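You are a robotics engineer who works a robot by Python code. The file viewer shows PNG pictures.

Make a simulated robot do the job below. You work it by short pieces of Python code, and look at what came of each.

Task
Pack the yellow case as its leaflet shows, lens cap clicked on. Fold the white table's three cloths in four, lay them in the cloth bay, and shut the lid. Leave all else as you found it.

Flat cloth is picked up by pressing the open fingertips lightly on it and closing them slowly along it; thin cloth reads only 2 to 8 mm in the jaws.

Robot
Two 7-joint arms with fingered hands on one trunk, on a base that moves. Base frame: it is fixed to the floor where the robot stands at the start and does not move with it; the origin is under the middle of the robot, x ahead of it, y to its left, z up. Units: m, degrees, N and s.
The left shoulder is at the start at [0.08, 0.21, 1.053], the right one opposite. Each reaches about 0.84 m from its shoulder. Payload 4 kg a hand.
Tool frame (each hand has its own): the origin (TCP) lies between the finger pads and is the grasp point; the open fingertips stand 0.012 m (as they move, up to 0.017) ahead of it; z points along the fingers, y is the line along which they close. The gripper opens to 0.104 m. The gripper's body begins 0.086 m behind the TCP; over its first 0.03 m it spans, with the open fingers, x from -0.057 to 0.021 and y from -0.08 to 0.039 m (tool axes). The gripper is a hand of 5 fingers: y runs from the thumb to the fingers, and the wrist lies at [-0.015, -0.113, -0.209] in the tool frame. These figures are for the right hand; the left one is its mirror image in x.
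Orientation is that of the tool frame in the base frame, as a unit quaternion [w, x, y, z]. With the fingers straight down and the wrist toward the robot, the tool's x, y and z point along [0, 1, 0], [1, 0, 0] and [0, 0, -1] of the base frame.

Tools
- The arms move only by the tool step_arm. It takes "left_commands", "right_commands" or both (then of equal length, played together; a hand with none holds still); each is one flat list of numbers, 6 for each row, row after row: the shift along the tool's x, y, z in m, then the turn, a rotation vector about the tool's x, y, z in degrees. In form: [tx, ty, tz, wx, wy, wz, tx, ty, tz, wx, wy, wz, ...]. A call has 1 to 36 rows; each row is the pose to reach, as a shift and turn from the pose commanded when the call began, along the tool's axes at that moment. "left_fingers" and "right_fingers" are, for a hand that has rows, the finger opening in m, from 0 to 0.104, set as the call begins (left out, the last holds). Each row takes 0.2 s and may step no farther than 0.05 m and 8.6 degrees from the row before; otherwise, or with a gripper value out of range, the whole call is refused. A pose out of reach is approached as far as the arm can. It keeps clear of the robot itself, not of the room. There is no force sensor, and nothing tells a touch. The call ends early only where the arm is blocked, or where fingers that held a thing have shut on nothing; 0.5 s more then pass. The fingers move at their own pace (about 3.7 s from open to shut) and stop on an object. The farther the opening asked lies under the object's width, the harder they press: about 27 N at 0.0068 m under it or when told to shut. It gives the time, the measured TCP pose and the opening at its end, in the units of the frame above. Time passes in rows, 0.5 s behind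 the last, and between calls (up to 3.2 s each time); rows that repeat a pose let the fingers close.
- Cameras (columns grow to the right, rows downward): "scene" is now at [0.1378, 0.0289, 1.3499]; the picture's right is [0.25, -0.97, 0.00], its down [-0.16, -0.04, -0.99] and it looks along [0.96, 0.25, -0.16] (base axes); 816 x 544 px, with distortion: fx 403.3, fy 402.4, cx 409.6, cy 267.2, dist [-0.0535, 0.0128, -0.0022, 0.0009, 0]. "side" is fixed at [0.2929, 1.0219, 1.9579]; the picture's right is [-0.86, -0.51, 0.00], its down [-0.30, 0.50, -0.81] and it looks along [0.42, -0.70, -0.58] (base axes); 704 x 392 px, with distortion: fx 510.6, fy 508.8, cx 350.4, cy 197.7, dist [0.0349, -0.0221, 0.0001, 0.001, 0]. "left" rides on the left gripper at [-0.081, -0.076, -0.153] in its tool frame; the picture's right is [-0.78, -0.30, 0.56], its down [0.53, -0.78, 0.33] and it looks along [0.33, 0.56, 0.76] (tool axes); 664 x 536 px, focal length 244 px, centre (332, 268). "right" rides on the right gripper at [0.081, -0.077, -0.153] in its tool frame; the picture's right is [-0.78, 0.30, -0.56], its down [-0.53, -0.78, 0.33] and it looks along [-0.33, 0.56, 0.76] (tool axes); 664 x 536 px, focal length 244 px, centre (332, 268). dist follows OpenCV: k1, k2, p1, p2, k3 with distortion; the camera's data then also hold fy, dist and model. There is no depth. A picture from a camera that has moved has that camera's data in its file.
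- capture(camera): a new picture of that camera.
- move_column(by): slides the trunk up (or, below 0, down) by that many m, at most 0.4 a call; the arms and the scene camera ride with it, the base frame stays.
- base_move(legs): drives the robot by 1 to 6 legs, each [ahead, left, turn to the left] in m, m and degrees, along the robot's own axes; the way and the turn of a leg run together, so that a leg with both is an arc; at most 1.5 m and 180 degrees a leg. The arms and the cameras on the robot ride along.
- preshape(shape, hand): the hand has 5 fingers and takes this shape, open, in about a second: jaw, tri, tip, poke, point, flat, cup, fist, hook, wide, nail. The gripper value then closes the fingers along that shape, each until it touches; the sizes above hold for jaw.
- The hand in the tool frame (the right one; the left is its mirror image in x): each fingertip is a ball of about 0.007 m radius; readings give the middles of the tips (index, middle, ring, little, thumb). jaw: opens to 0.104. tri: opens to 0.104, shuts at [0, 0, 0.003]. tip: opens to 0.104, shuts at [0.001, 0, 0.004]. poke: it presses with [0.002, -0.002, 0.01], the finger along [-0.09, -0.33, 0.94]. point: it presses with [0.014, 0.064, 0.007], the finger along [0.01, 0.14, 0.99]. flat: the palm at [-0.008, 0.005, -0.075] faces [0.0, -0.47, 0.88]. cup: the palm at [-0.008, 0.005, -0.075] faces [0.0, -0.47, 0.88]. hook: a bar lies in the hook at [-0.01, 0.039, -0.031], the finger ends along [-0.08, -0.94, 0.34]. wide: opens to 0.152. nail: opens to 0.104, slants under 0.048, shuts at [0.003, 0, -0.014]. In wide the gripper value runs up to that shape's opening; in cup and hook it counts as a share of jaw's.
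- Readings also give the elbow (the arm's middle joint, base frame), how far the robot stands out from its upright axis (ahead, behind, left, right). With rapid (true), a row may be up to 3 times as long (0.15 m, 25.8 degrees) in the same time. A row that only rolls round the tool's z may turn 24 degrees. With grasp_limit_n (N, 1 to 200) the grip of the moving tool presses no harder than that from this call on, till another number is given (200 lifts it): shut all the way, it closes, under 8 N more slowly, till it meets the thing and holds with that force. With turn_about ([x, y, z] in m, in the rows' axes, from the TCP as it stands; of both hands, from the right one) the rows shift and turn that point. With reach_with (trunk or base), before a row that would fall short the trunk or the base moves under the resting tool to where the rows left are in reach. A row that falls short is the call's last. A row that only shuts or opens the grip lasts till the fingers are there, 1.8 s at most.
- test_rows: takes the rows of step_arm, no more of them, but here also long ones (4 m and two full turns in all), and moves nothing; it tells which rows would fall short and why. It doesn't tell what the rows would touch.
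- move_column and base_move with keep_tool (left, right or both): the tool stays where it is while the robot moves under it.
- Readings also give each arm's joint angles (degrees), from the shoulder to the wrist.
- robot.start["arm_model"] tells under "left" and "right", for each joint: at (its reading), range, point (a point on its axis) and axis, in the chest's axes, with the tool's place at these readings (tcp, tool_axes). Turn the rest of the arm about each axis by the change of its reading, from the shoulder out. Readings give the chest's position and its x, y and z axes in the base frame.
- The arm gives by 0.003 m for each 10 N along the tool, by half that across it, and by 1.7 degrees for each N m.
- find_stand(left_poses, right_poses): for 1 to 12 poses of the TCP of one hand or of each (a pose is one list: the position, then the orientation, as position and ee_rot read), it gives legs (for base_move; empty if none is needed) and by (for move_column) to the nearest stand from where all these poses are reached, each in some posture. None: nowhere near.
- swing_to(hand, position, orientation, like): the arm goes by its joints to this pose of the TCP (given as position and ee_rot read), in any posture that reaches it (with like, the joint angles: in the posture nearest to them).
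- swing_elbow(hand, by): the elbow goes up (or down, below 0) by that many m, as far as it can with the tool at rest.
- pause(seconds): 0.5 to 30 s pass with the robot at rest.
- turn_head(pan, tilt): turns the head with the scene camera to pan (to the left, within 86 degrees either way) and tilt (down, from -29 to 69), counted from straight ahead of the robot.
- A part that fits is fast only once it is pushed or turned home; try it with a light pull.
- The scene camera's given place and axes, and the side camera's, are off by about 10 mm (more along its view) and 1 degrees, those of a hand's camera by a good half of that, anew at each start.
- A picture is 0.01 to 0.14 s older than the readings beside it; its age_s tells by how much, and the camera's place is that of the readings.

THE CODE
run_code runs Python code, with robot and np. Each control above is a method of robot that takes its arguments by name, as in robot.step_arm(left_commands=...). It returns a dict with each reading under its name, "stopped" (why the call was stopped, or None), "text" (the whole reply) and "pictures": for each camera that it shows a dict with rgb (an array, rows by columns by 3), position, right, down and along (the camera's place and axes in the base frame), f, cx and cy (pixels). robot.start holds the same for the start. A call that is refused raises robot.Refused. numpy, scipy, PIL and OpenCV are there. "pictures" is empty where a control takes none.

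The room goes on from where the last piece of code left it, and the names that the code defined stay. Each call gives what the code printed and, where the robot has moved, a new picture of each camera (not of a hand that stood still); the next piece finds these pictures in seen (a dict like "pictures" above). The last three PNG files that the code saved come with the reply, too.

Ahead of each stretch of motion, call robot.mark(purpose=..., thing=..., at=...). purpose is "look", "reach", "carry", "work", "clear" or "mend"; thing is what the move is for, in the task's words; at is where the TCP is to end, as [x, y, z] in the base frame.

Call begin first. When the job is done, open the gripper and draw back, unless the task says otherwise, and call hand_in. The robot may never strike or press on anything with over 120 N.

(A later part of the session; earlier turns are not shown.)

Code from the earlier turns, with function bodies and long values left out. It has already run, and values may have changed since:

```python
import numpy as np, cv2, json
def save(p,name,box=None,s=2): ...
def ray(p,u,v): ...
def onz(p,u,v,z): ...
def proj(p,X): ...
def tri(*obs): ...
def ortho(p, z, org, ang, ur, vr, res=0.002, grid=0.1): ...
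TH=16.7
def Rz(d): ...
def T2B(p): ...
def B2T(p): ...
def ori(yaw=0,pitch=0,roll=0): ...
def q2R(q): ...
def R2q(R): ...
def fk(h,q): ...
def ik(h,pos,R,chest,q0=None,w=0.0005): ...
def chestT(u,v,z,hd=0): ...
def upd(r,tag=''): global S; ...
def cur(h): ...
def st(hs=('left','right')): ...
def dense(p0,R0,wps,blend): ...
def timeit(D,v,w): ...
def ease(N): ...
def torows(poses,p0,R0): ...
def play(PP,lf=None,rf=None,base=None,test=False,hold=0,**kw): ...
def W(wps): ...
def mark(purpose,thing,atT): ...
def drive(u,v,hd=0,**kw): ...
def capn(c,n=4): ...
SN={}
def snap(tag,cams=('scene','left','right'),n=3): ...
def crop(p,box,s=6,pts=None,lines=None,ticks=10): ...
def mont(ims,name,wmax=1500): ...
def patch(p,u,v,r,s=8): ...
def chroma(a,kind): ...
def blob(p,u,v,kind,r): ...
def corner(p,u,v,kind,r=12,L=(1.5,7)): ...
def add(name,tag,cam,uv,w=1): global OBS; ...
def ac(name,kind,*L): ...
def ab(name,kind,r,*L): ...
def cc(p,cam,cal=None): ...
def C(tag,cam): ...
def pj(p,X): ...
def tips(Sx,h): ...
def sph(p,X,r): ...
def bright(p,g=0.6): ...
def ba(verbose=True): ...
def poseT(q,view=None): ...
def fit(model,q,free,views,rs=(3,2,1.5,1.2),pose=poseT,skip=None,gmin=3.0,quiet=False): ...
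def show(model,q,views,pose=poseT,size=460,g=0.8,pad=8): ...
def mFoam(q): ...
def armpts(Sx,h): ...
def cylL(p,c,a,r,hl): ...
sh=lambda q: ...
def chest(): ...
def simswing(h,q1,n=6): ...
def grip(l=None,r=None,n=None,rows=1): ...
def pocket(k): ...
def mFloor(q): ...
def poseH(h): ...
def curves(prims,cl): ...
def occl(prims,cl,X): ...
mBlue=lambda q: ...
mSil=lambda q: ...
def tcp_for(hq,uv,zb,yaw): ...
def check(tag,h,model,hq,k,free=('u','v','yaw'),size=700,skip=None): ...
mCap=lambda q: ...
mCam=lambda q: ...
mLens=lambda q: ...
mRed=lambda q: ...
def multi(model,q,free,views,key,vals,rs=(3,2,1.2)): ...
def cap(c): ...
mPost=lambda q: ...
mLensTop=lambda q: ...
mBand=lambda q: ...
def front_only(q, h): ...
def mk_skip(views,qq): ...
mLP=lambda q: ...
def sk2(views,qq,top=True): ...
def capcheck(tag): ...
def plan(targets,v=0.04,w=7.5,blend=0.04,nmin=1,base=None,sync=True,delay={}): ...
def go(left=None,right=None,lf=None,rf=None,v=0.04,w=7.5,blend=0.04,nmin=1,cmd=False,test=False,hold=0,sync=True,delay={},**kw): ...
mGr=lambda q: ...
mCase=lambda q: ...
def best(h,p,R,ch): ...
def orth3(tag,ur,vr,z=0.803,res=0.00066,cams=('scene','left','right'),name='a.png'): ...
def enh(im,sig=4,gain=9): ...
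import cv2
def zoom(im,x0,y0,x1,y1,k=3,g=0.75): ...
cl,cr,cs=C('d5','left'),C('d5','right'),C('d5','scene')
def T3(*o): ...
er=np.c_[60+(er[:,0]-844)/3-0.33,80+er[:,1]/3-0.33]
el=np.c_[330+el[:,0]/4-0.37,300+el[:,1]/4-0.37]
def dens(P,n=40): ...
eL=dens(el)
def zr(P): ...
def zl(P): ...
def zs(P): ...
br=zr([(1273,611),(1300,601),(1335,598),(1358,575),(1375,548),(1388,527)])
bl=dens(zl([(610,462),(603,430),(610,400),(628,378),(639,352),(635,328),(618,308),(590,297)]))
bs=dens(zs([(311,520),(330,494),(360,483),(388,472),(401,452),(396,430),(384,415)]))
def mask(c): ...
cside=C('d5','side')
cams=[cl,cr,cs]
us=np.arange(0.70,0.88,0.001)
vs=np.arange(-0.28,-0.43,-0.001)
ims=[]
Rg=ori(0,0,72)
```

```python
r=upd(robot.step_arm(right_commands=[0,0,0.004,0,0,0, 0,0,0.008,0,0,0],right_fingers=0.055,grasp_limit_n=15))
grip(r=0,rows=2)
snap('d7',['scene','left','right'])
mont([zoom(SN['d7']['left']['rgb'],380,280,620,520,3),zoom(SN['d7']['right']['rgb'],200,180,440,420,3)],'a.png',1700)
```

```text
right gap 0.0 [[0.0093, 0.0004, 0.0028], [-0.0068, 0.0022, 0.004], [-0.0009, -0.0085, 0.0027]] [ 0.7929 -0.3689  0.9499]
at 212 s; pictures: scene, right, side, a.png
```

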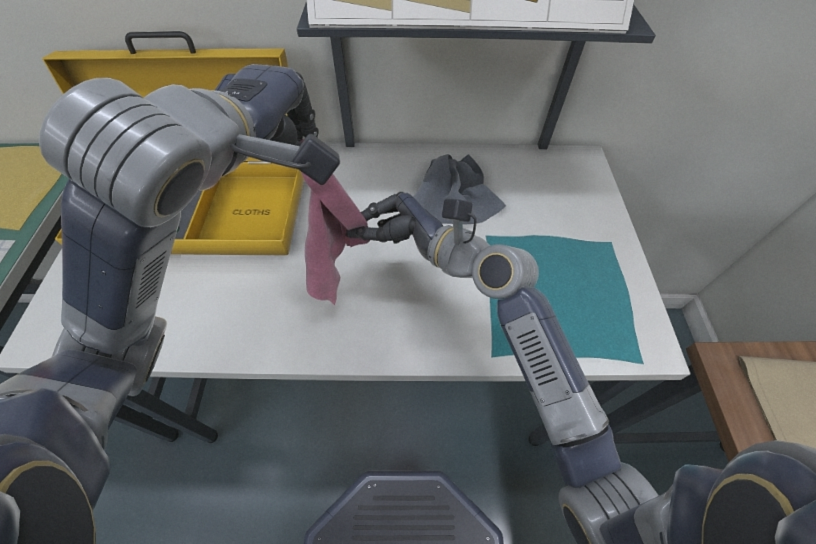

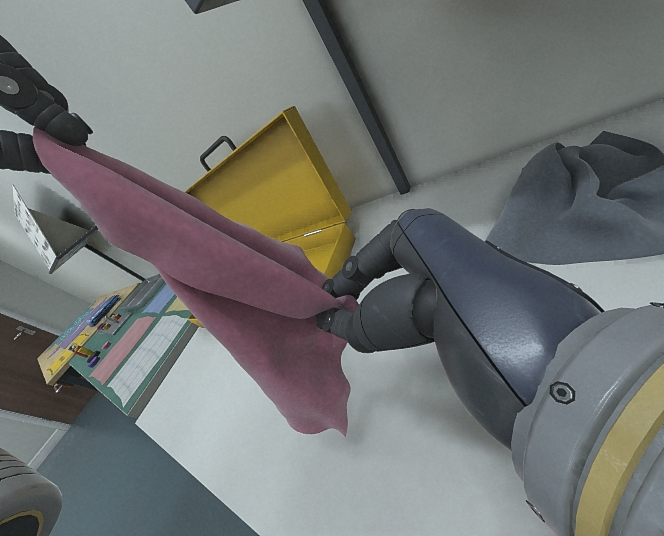

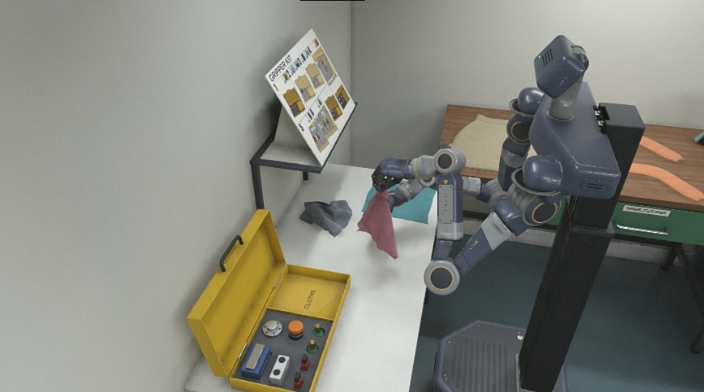

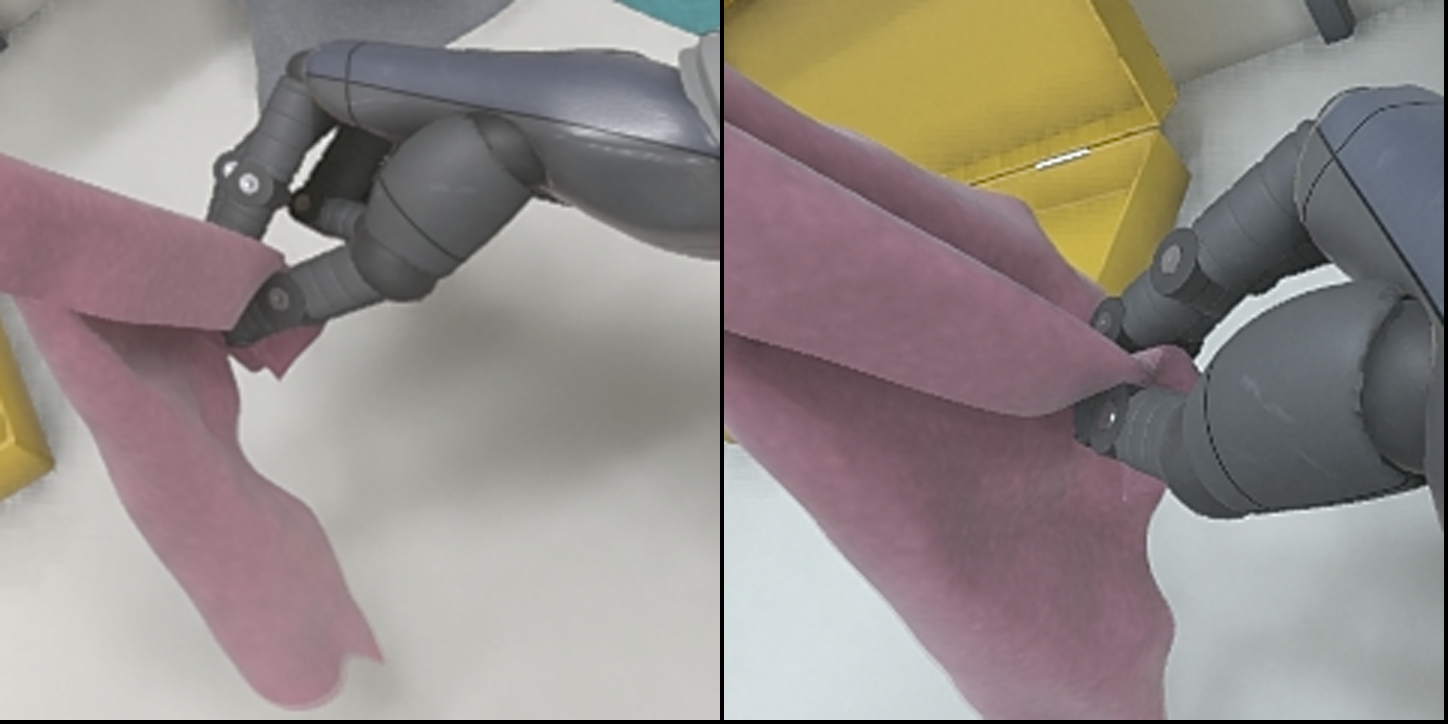

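```python
def pairpath(m0,m1,a0,a1,d0,d1,o0,o1,n,du0=0.0):
    L=[];R=[]
    for k in range(1,n+1):
        s=k/n; s=s*s*(3-2*s)*0.6+0.4*s
        m=np.array(m0)*(1-s)+np.array(m1)*s; a=np.radians(a0*(1-s)+a1*s); d=d0*(1-s)+d1*s
        e=np.array([du0*(1-s)/d,np.cos(a),np.sin(a)])*d/2
        o=np.array(o0,float)*(1-s)+np.array(o1,float)*s
        L.append((T2B(m+e),ori(*o[0]))); R.append((T2B(m-e),ori(*o[1])))
    return {'left':L,'right':R}
pl,pr=B2T(cur('left')[0]),B2T(cur('right')[0]); e=pl-pr
PP=pairpath((pl+pr)/2,(0.715,-0.408,1.025),np.degrees(np.arctan2(e[2],e[1])),0,np.hypot(e[1],e[2]),0.184,[(-10,25,0),(0,0,72)],[(-13,10,0),(13,10,0)],13,du0=e[0])
play(PP,test=True)
```

```text
13 rows; every row is in reach
left fingertips at the last pose, as now bent (base frame): [[0.782, -0.106, 1.021], [0.779, -0.088, 1.022], [0.758, -0.074, 1.088], [0.756, -0.062, 1.094], [0.769, -0.099, 1.021]]
right fingertips at the last pose, as now bent (base frame): [[0.825, -0.266, 1.021], [0.834, -0.278, 1.021], [0.827, -0.303, 1.089], [0.831, -0.315, 1.093], [0.822, -0.278, 1.02]]
at 212 s; pictures: scene, side
```

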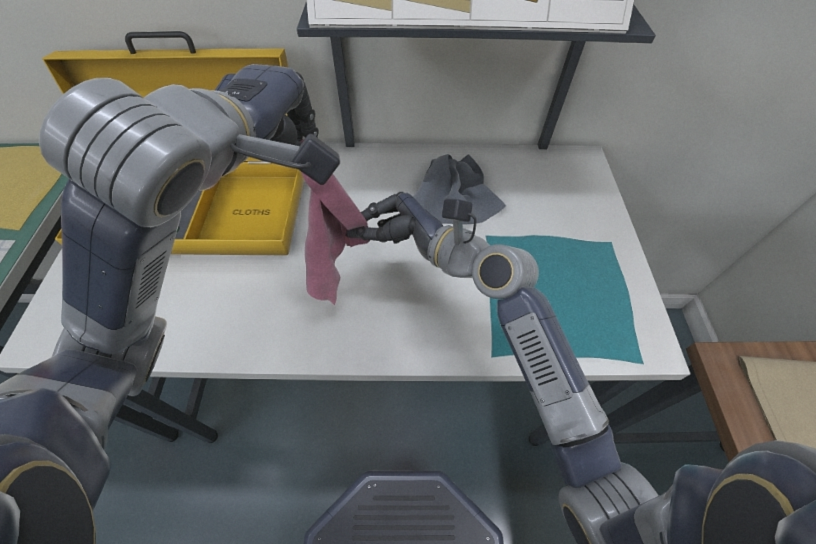

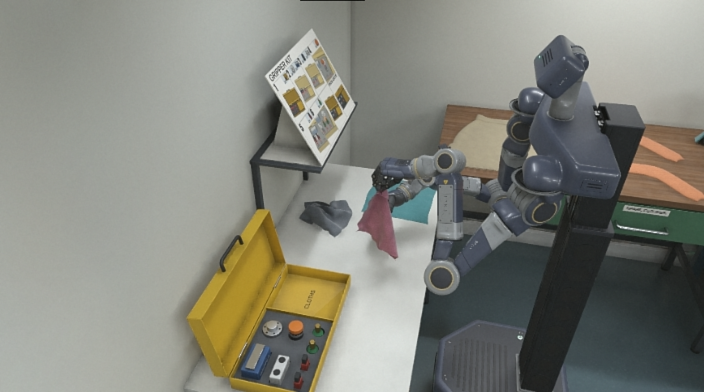

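```python
mark('work','pink cloth',(0.715,-0.50,1.025))
play(PP); st(); snap('d8',['scene','left','right','side'])
```

```text
left off target by [-0.0007 -0.0017 -0.0007]
t 215.3 base T [ 0.2952 -0.4448] 0.3 chest z 1.2022 head [-0.1, 56.0]
left [ 0.7143 -0.3177  1.0243] y [ 0.961 -0.218  0.172] z [ 0.167 -0.041 -0.985] gap 0.0 tri q [34.6, 37.1, -49.7, 133.8, 22.6, -106.9, 25.0] elb [ 0.507 -0.127  0.955]
right [ 0.7144 -0.4997  1.0253] y [0.959 0.22  0.177] z [ 0.172  0.044 -0.984] gap 0.0 tri q [16.3, 41.1, -51.9, 129.2, 11.7, -110.8, 37.0] elb [ 0.554 -0.724  0.968]
at 216 s; pictures: scene, right, left, side
```

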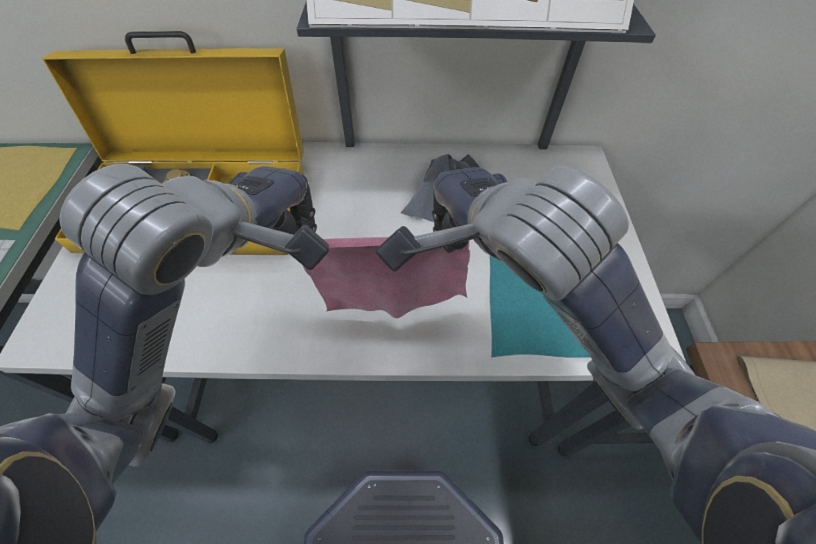

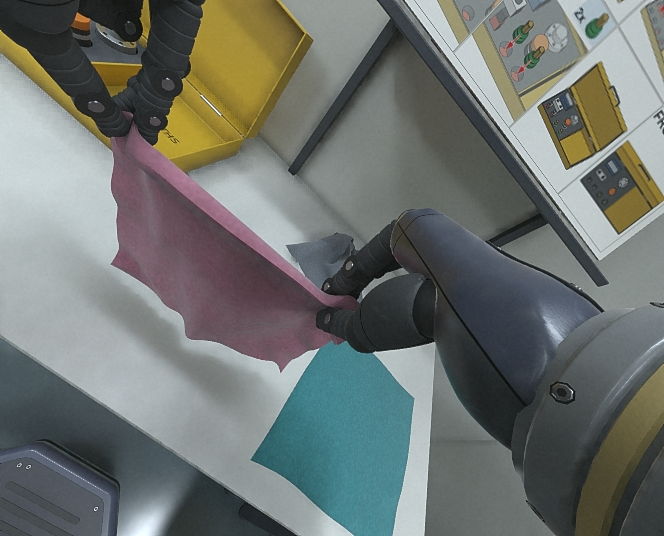

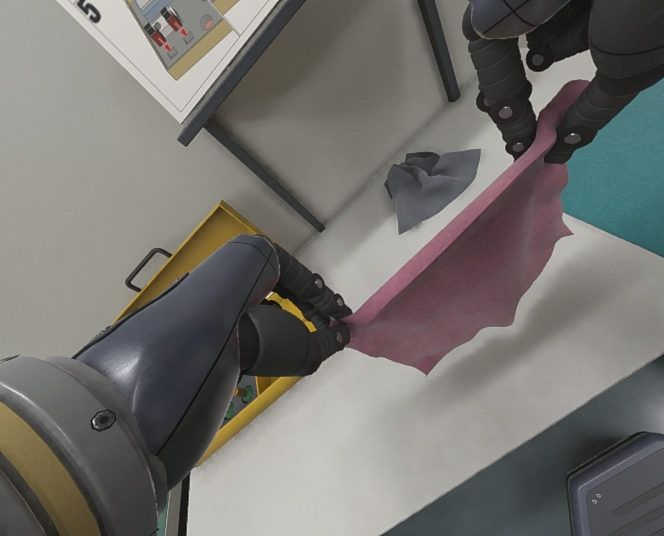

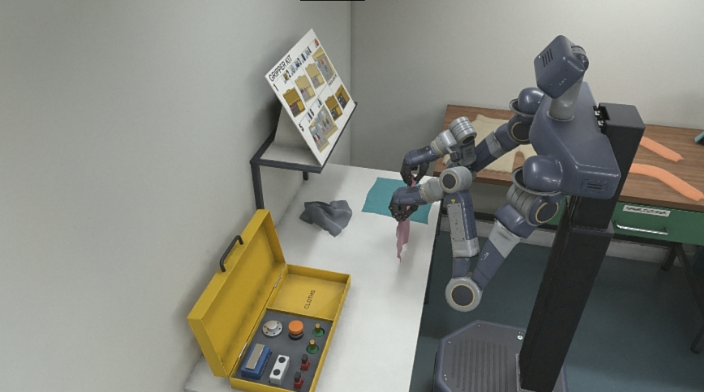

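```python
snap('d9',['scene','left','right'])
cl,cr,cs=C('d9','left'),C('d9','right'),C('d9','scene')
print('FL',T3((cl,426,375),(cr,111,264),(cs,327,311)))
print('FR',T3((cl,573,234),(cr,281,372),(cs,467,297)))
print('mid',T3((cl,513,324),(cr,186,338),(cs,397,318)))
mont([zoom(SN['d9']['left']['rgb'],320,60,620,390,2.6),zoom(SN['d9']['right']['rgb'],80,80,380,390,2.6)],'a.png',1700)
```

```text
FL (array([ 0.7053, -0.3213,  0.8431]), [0.0006, 0.001, 0.0013])
FR (array([ 0.7268, -0.5477,  0.8519]), [0.0005, 0.0007, 0.0003])
mid (array([ 0.6941, -0.4339,  0.8409]), [0.0004, 0.0011, 0.001])
at 216 s; pictures: a.png
```

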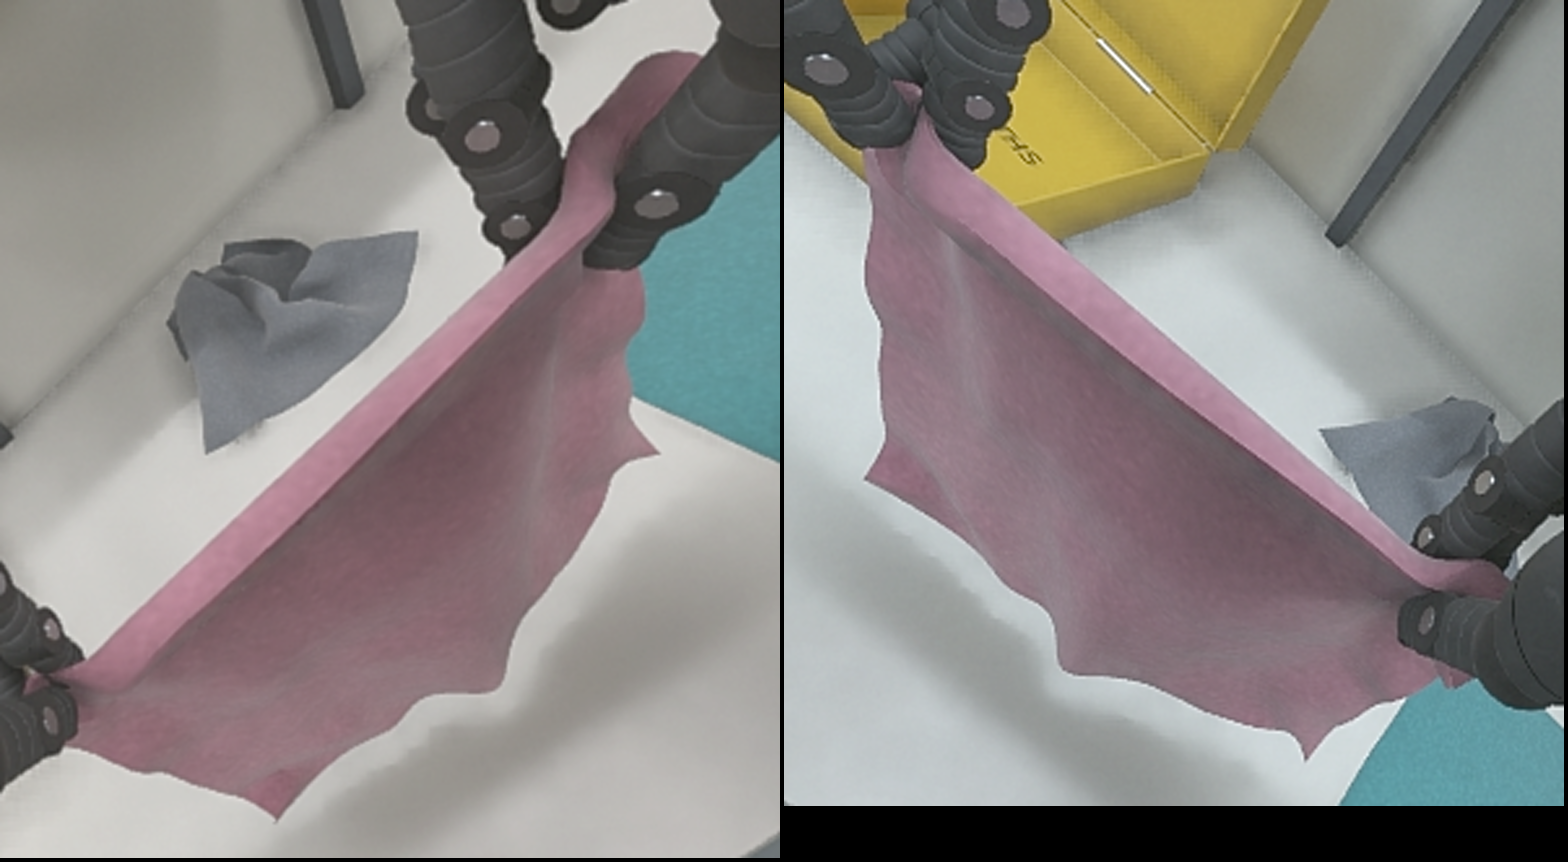

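```python
from scipy.interpolate import CubicSpline
def curve(pts,step=0.03,ease=True):
    """pts: rows of parameters whose first columns are positions; returns a smooth resampling by arc length (first 2 columns)"""
    P=np.array(pts,float); d=np.r_[0,np.cumsum(np.linalg.norm(np.diff(P[:,:2],axis=0),axis=1))]
    from scipy.interpolate import PchipInterpolator
    f=PchipInterpolator(d,P); n=int(np.ceil(d[-1]/step))+(1 if ease else 0)
    s=np.arange(1,n+1)/n
    if ease: s=0.35*s*s*(3-2*s)+0.65*s
    return f(s*d[-1])
def pair(Q,vl,vr,yaw=13):
    # Q columns: u,z,pitch,dz(left-right),du(left-right),dv
    return {'left':[(T2B((q[0]+q[4]/2,vl+q[5],q[1]+q[3]/2)),ori(-yaw,q[2])) for q in Q],'right':[(T2B((q[0]-q[4]/2,vr+q[5],q[1]-q[3]/2)),ori(yaw,q[2])) for q in Q]}
Q1=curve([(0.715,1.025,10,0,0,0),(0.82,1.015,10,0.006,0,0.005),(0.89,0.992,10,0.008,0,0.008)],0.035)
Q2=curve([(0.89,0.992,10,0.008,0,0.008),(0.882,0.978,10,0.008,0,0.008),(0.835,0.962,10,0.008,0,0.008),(0.775,0.92,10,0.006,-0.003,0.008),(0.712,0.868,10,0.004,-0.006,0.008)],0.02)
PP=pair(np.vstack([Q1,Q2]),-0.317,-0.500)
mark('work','pink cloth',(0.712,-0.40,0.868))
play(PP); st(); snap('d10',['scene','left','right'])
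orth3('d10',(0.64,0.95),(-0.58,-0.24),z=0.803,res=0.00066,name='a.png')
```

```text
right off target by [-0.0016  0.0006 -0.0002]
t 220.1 base T [ 0.2952 -0.4449] 0.3 chest z 1.202 head [-0.1, 56.0]
left [ 0.7087 -0.3097  0.8707] y [ 0.96  -0.22   0.173] z [ 0.168 -0.043 -0.985] gap 0.0 tri q [52.6, -16.7, -51.4, 125.1, 2.7, -69.7, -20.9] elb [ 0.304 -0.305  0.918]
right [ 0.7134 -0.4914  0.8658] y [0.96  0.223 0.168] z [ 0.163  0.039 -0.986] gap 0.0 tri q [37.1, -6.4, -64.3, 118.7, -15.5, -69.8, 11.3] elb [ 0.333 -0.646  0.905]
at 220 s; pictures: scene, right, left, side, a.png
```

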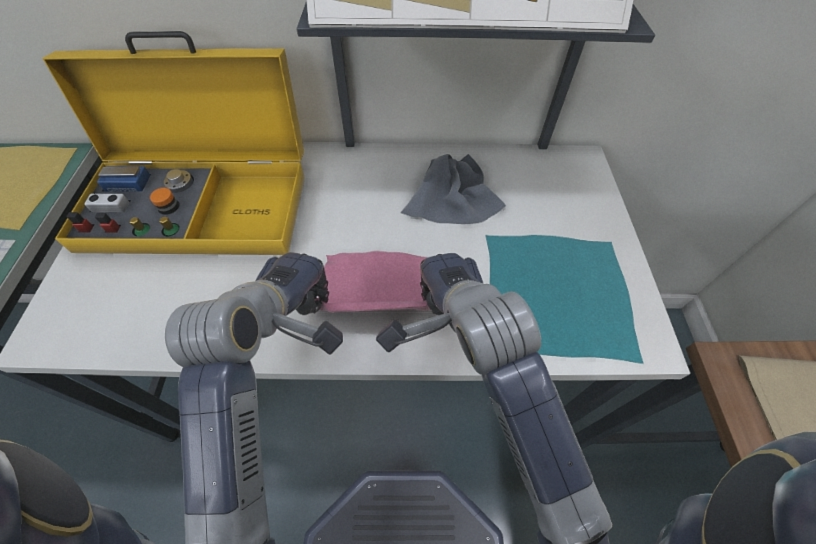

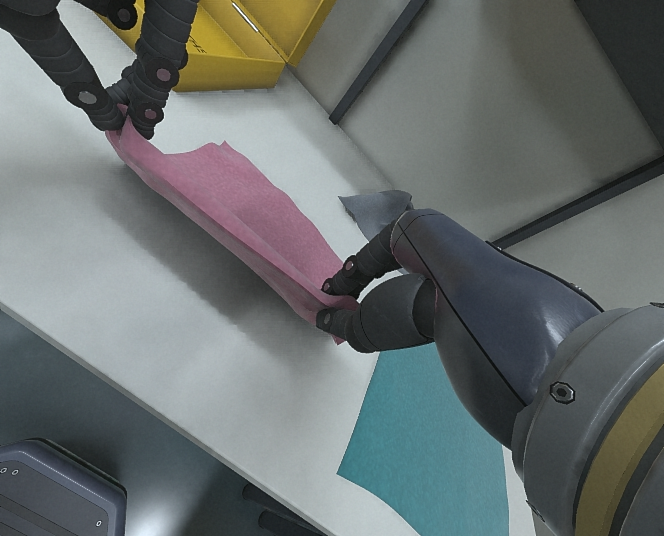

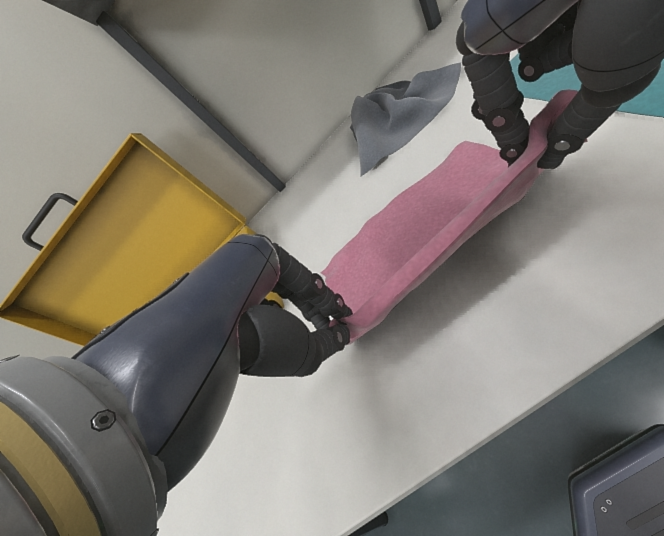

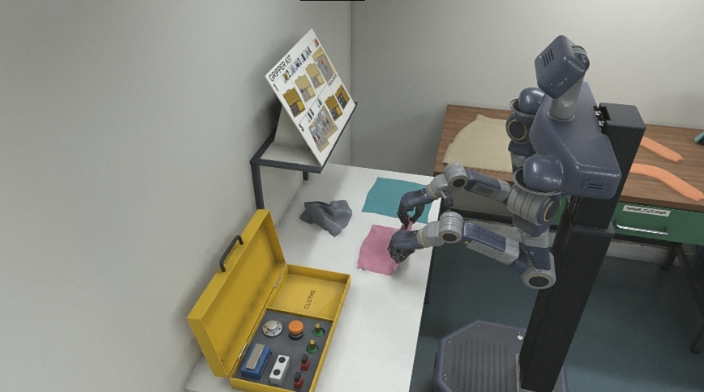

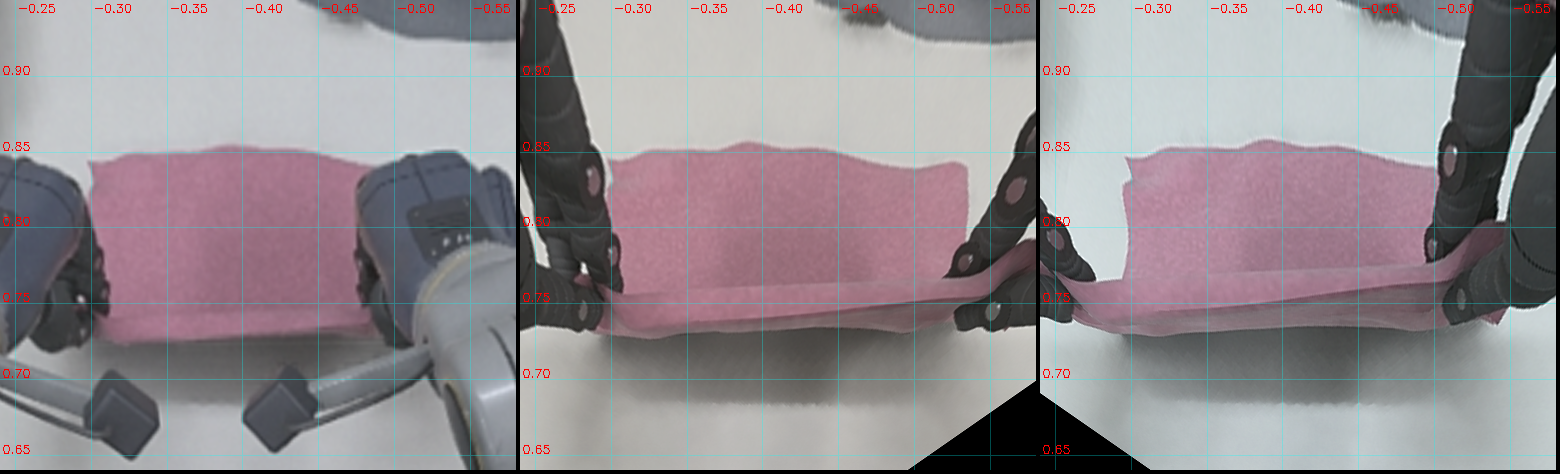

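```python
mont([zoom(SN['d10']['left']['rgb'],420,80,600,220,4.5,0.9),zoom(SN['d10']['right']['rgb'],90,90,270,230,4.5,0.9)],'a.png',1700)
mont([zoom(SN['d10']['scene']['rgb'],300,235,460,325,6,0.9),zoom(seen['side']['rgb'],345,210,425,290,7,0.9)],'b.png',1700)
```

```text
at 220 s; pictures: a.png, b.png
```

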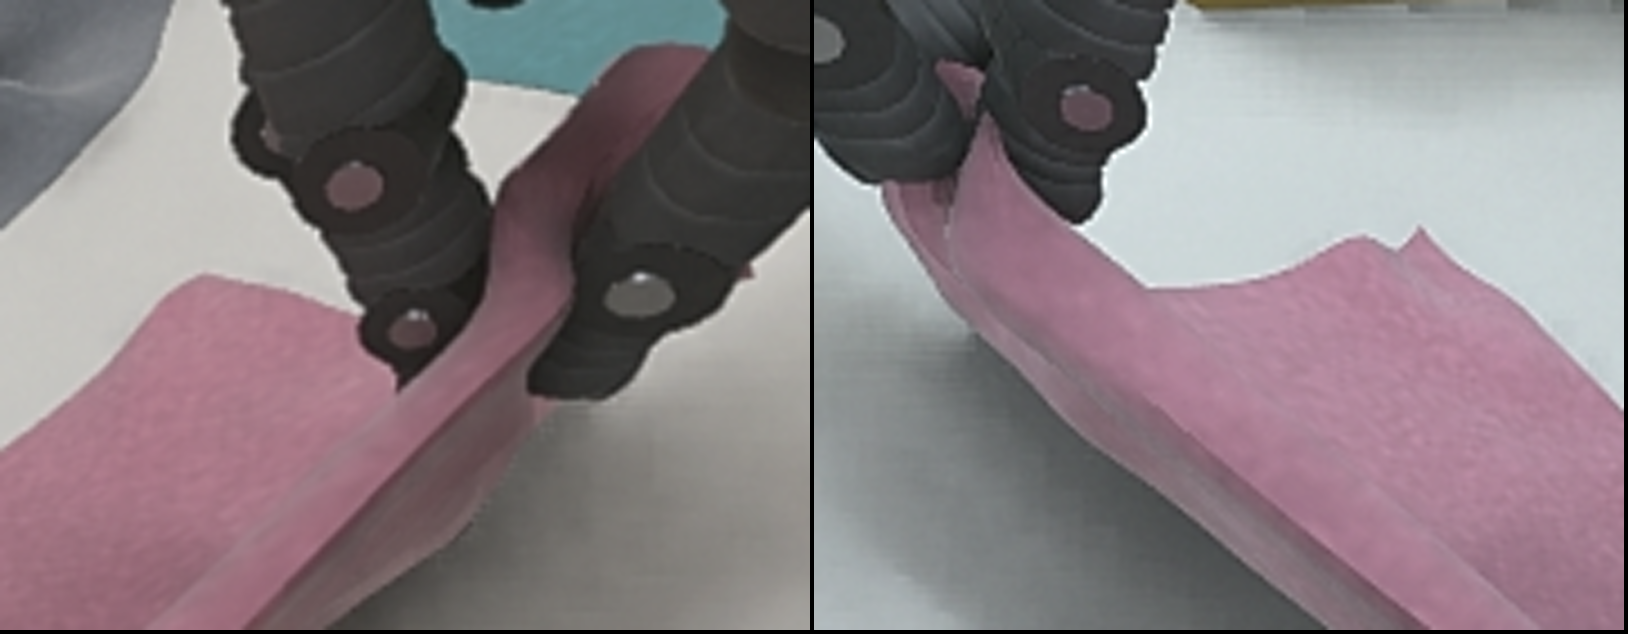

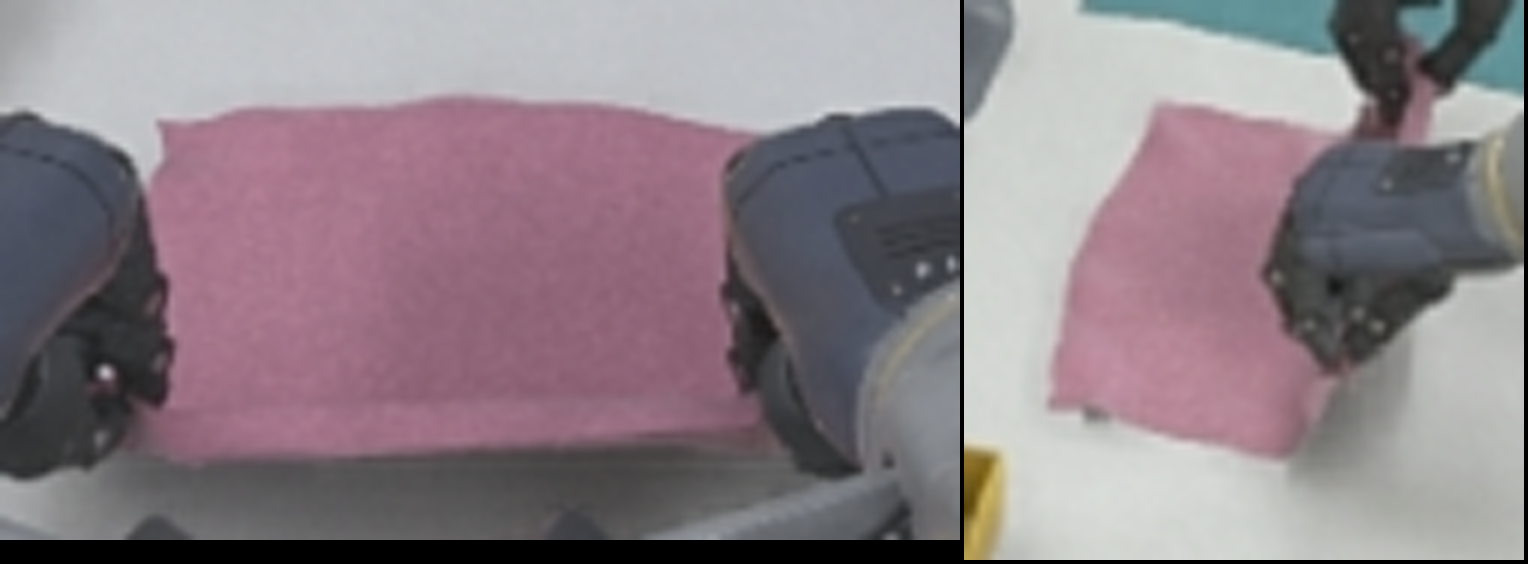

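```python
Q=curve([(0.711,0.868,10,0.004,-0.005,0.008),(0.735,0.871,0,0.004,0.0,0.007),(0.763,0.858,-14,0.002,0.006,0.005),(0.778,0.836,-27,0.0,0.010,0.004)],0.014)
PP=pair(Q,-0.317,-0.500)
r=play(PP,test=True)
if 'every row' in r['text']:
    mark('work','pink cloth',(0.778,-0.40,0.836))
    play(PP); st(); snap('d11',['scene','left','right'])
    orth3('d11',(0.64,0.95),(-0.58,-0.24),z=0.803,res=0.00066,name='a.png')
```

```text
7 rows; every row is in reach
left fingertips at the last pose, as now bent (base frame): [[0.843, -0.082, 0.83], [0.841, -0.063, 0.831], [0.864, -0.047, 0.896], [0.865, -0.035, 0.902], [0.833, -0.074, 0.837]]
right fingertips at the last pose, as now bent (base frame): [[0.88, -0.246, 0.831], [0.888, -0.259, 0.831], [0.92, -0.262, 0.896], [0.926, -0.272, 0.902], [0.876, -0.258, 0.836]]
right off target by [ 0.0017 -0.0001  0.0009]
t 222.0 base T [ 0.2952 -0.4448] 0.3 chest z 1.2023 head [-0.1, 56.0]
left [ 0.7833 -0.3129  0.8363] y [ 0.869 -0.199 -0.454] z [-0.441  0.105 -0.891] gap 0.0 tri q [24.3, 41.7, -52.8, 82.3, 30.2, -97.8, 17.4] elb [ 0.542 -0.143  0.97 ]
right [ 0.7747 -0.4961  0.8369] y [ 0.869  0.198 -0.453] z [-0.44  -0.108 -0.892] gap 0.0 tri q [11.7, 43.2, -52.0, 79.7, 28.8, -97.7, 28.4] elb [ 0.568 -0.711  0.975]
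at 222 s; pictures: scene, right, left, side, a.png
```

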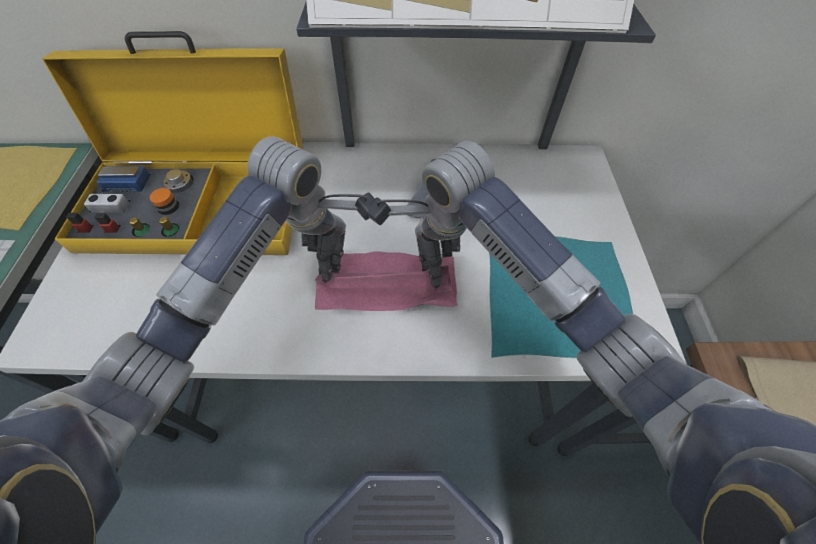

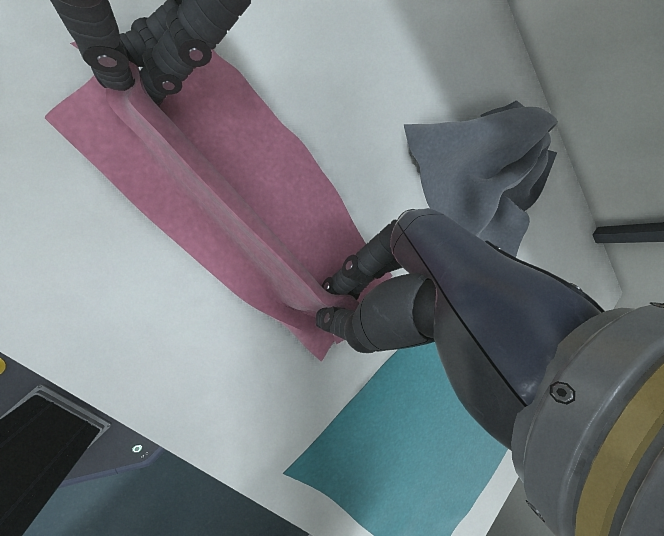

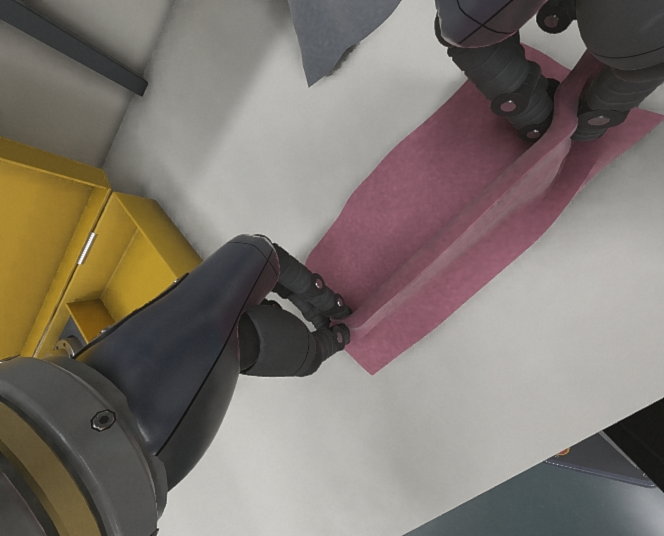

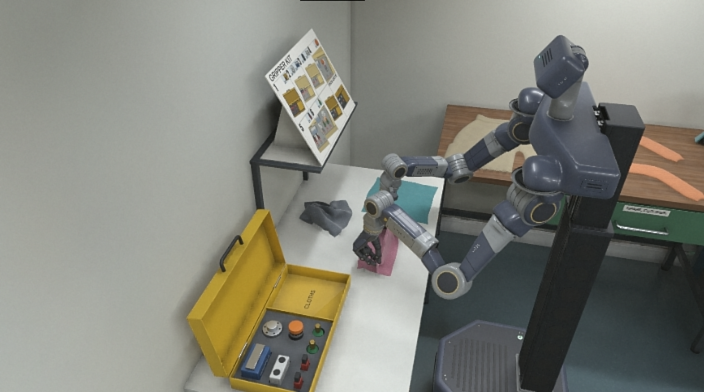

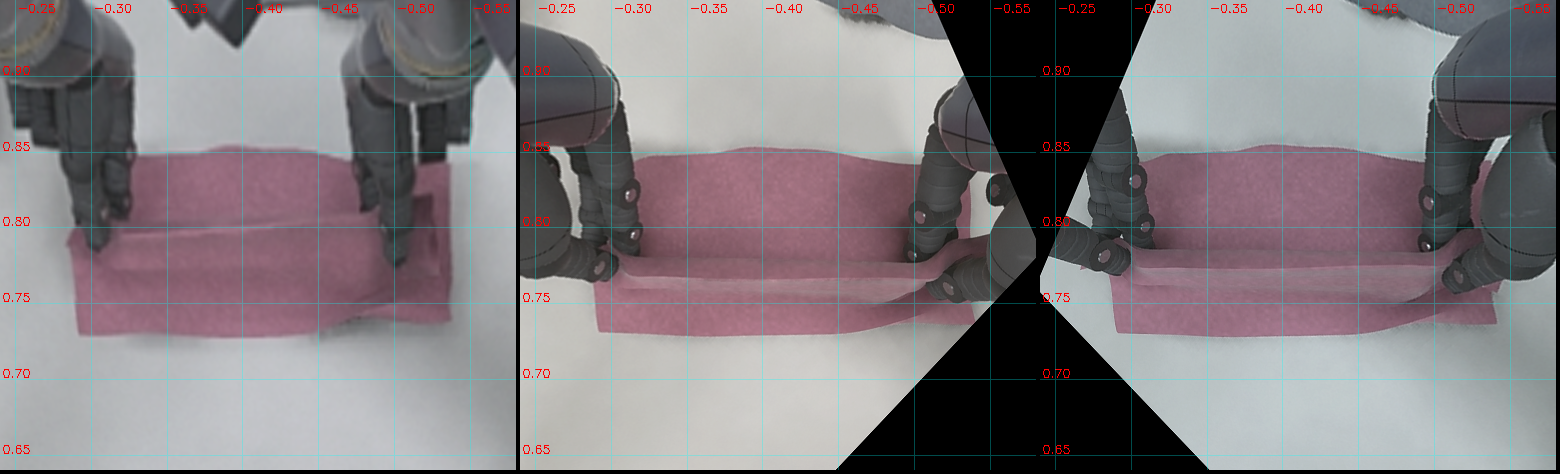

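```python
mark('clear','pink cloth',(0.79,-0.415,0.90))
L=[((0.789,-0.312,0.843),ori(-13,-27),0.003),((0.825,-0.305,0.895),ori(-16,-15),0.022),((0.80,-0.36,0.91),ori(-55,0)),((0.788,-0.415,0.90),ori(-90,0))]
R=[((0.780,-0.497,0.843),ori(13,-27),0.003),((0.816,-0.51,0.895),ori(13,-15),0.022),((0.80,-0.68,0.91),ori(10,0)),((0.764,-0.80,0.89),ori(8,0))]
go(left=L,right=R,lf=0.08,rf=0.08,v=0.04,blend=0.015)
st(); snap('d12',['scene','left','right'])
orth3('d12',(0.64,0.95),(-0.58,-0.24),z=0.805,res=0.00066,name='a.png')
```

```text
right off target by [-0.0008 -0.0015 -0.0034]
t 226.8 base T [ 0.2952 -0.4448] 0.3 chest z 1.2026 head [-0.1, 56.0]
left [ 0.7881 -0.4138  0.8997] y [-0.    -1.    -0.002] z [ 0.002  0.002 -1.   ] gap 0.0789 tri q [22.1, 49.4, -52.5, 78.5, 69.9, -87.1, -52.8] elb [ 0.572 -0.138  0.998]
right [ 0.7632 -0.8015  0.8866] y [0.99  0.143 0.004] z [ 0.002  0.01  -1.   ] gap 0.0792 tri q [67.4, 25.7, -42.6, 103.1, 35.2, -86.7, -20.9] elb [ 0.411 -0.77   0.926]
at 227 s; pictures: scene, right, left, side, a.png
```

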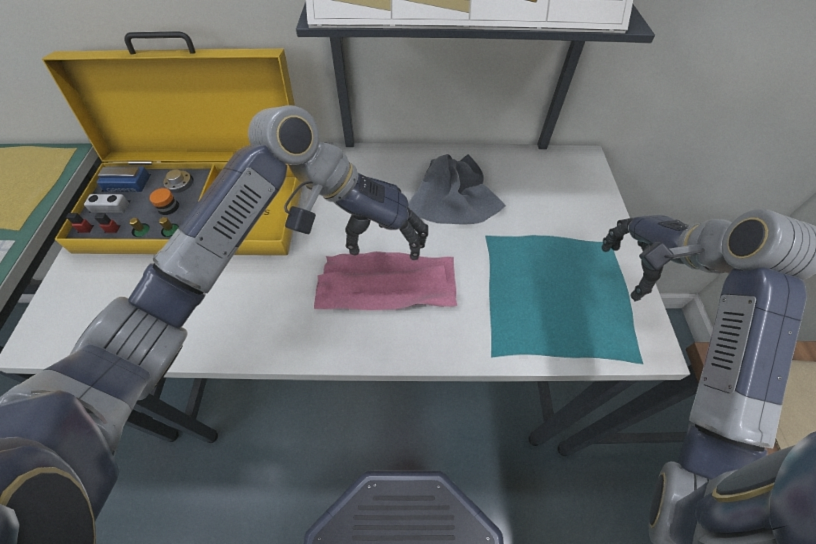

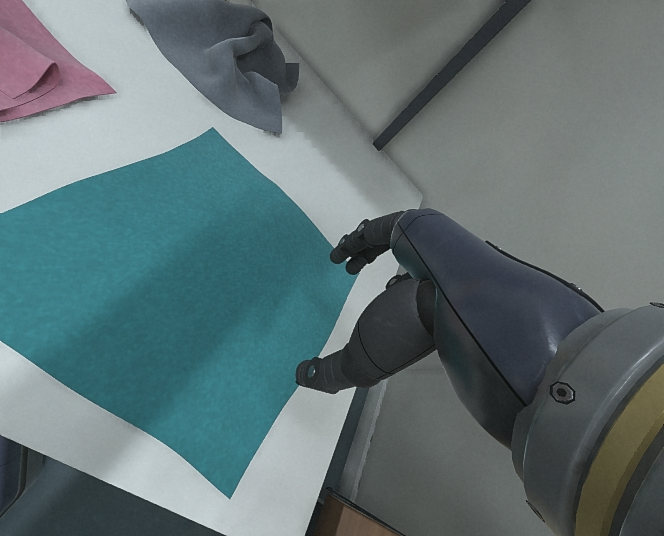

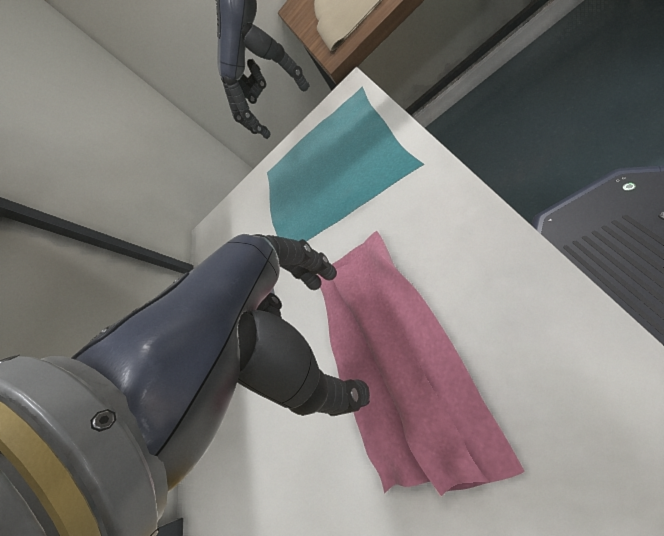

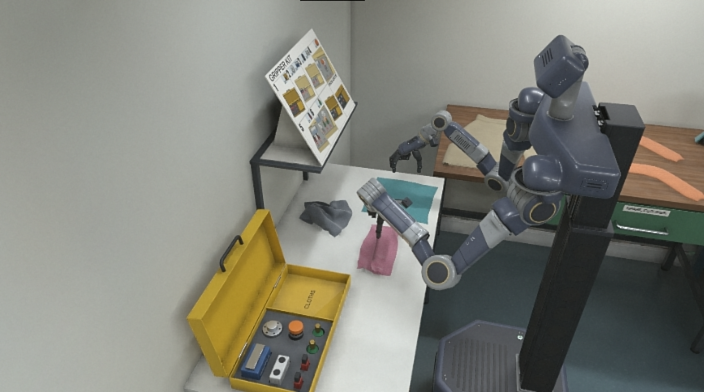

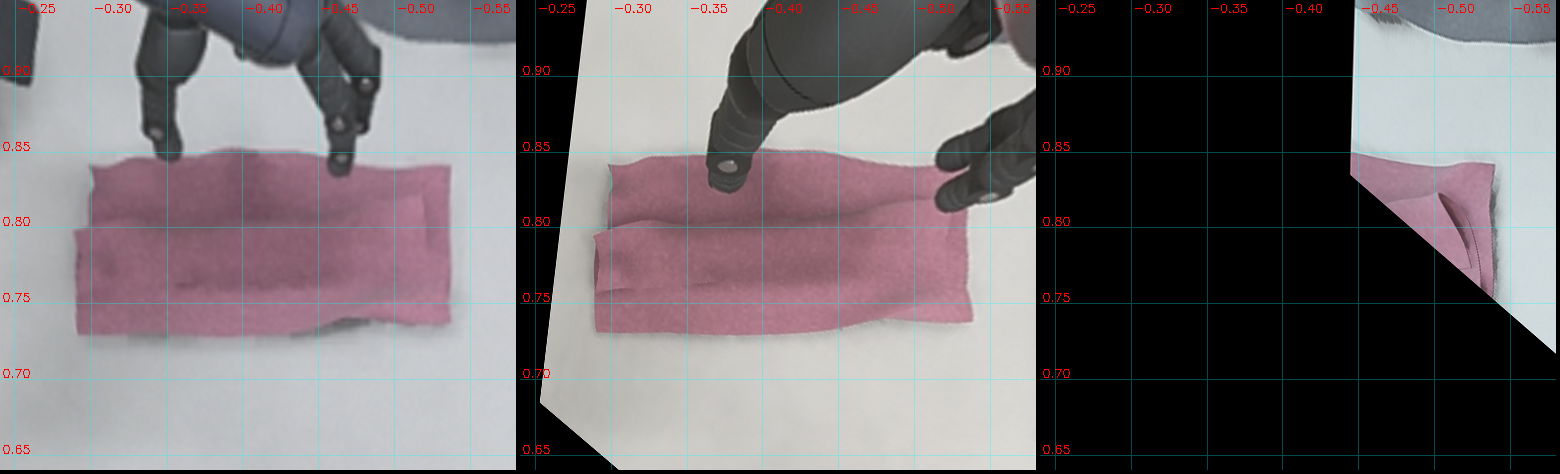

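```python
mont([zoom(SN['d12']['left']['rgb'],310,220,540,510,3.2,0.9),zoom(SN['d12']['right']['rgb'],0,0,140,140,6,0.9)],'a.png',1700)
mont([zoom(SN['d12']['scene']['rgb'],300,235,470,325,6,0.9),zoom(seen['side']['rgb'],345,210,425,290,7,0.9)],'b.png',1700)
```

```text
at 227 s; pictures: a.png, b.png
```

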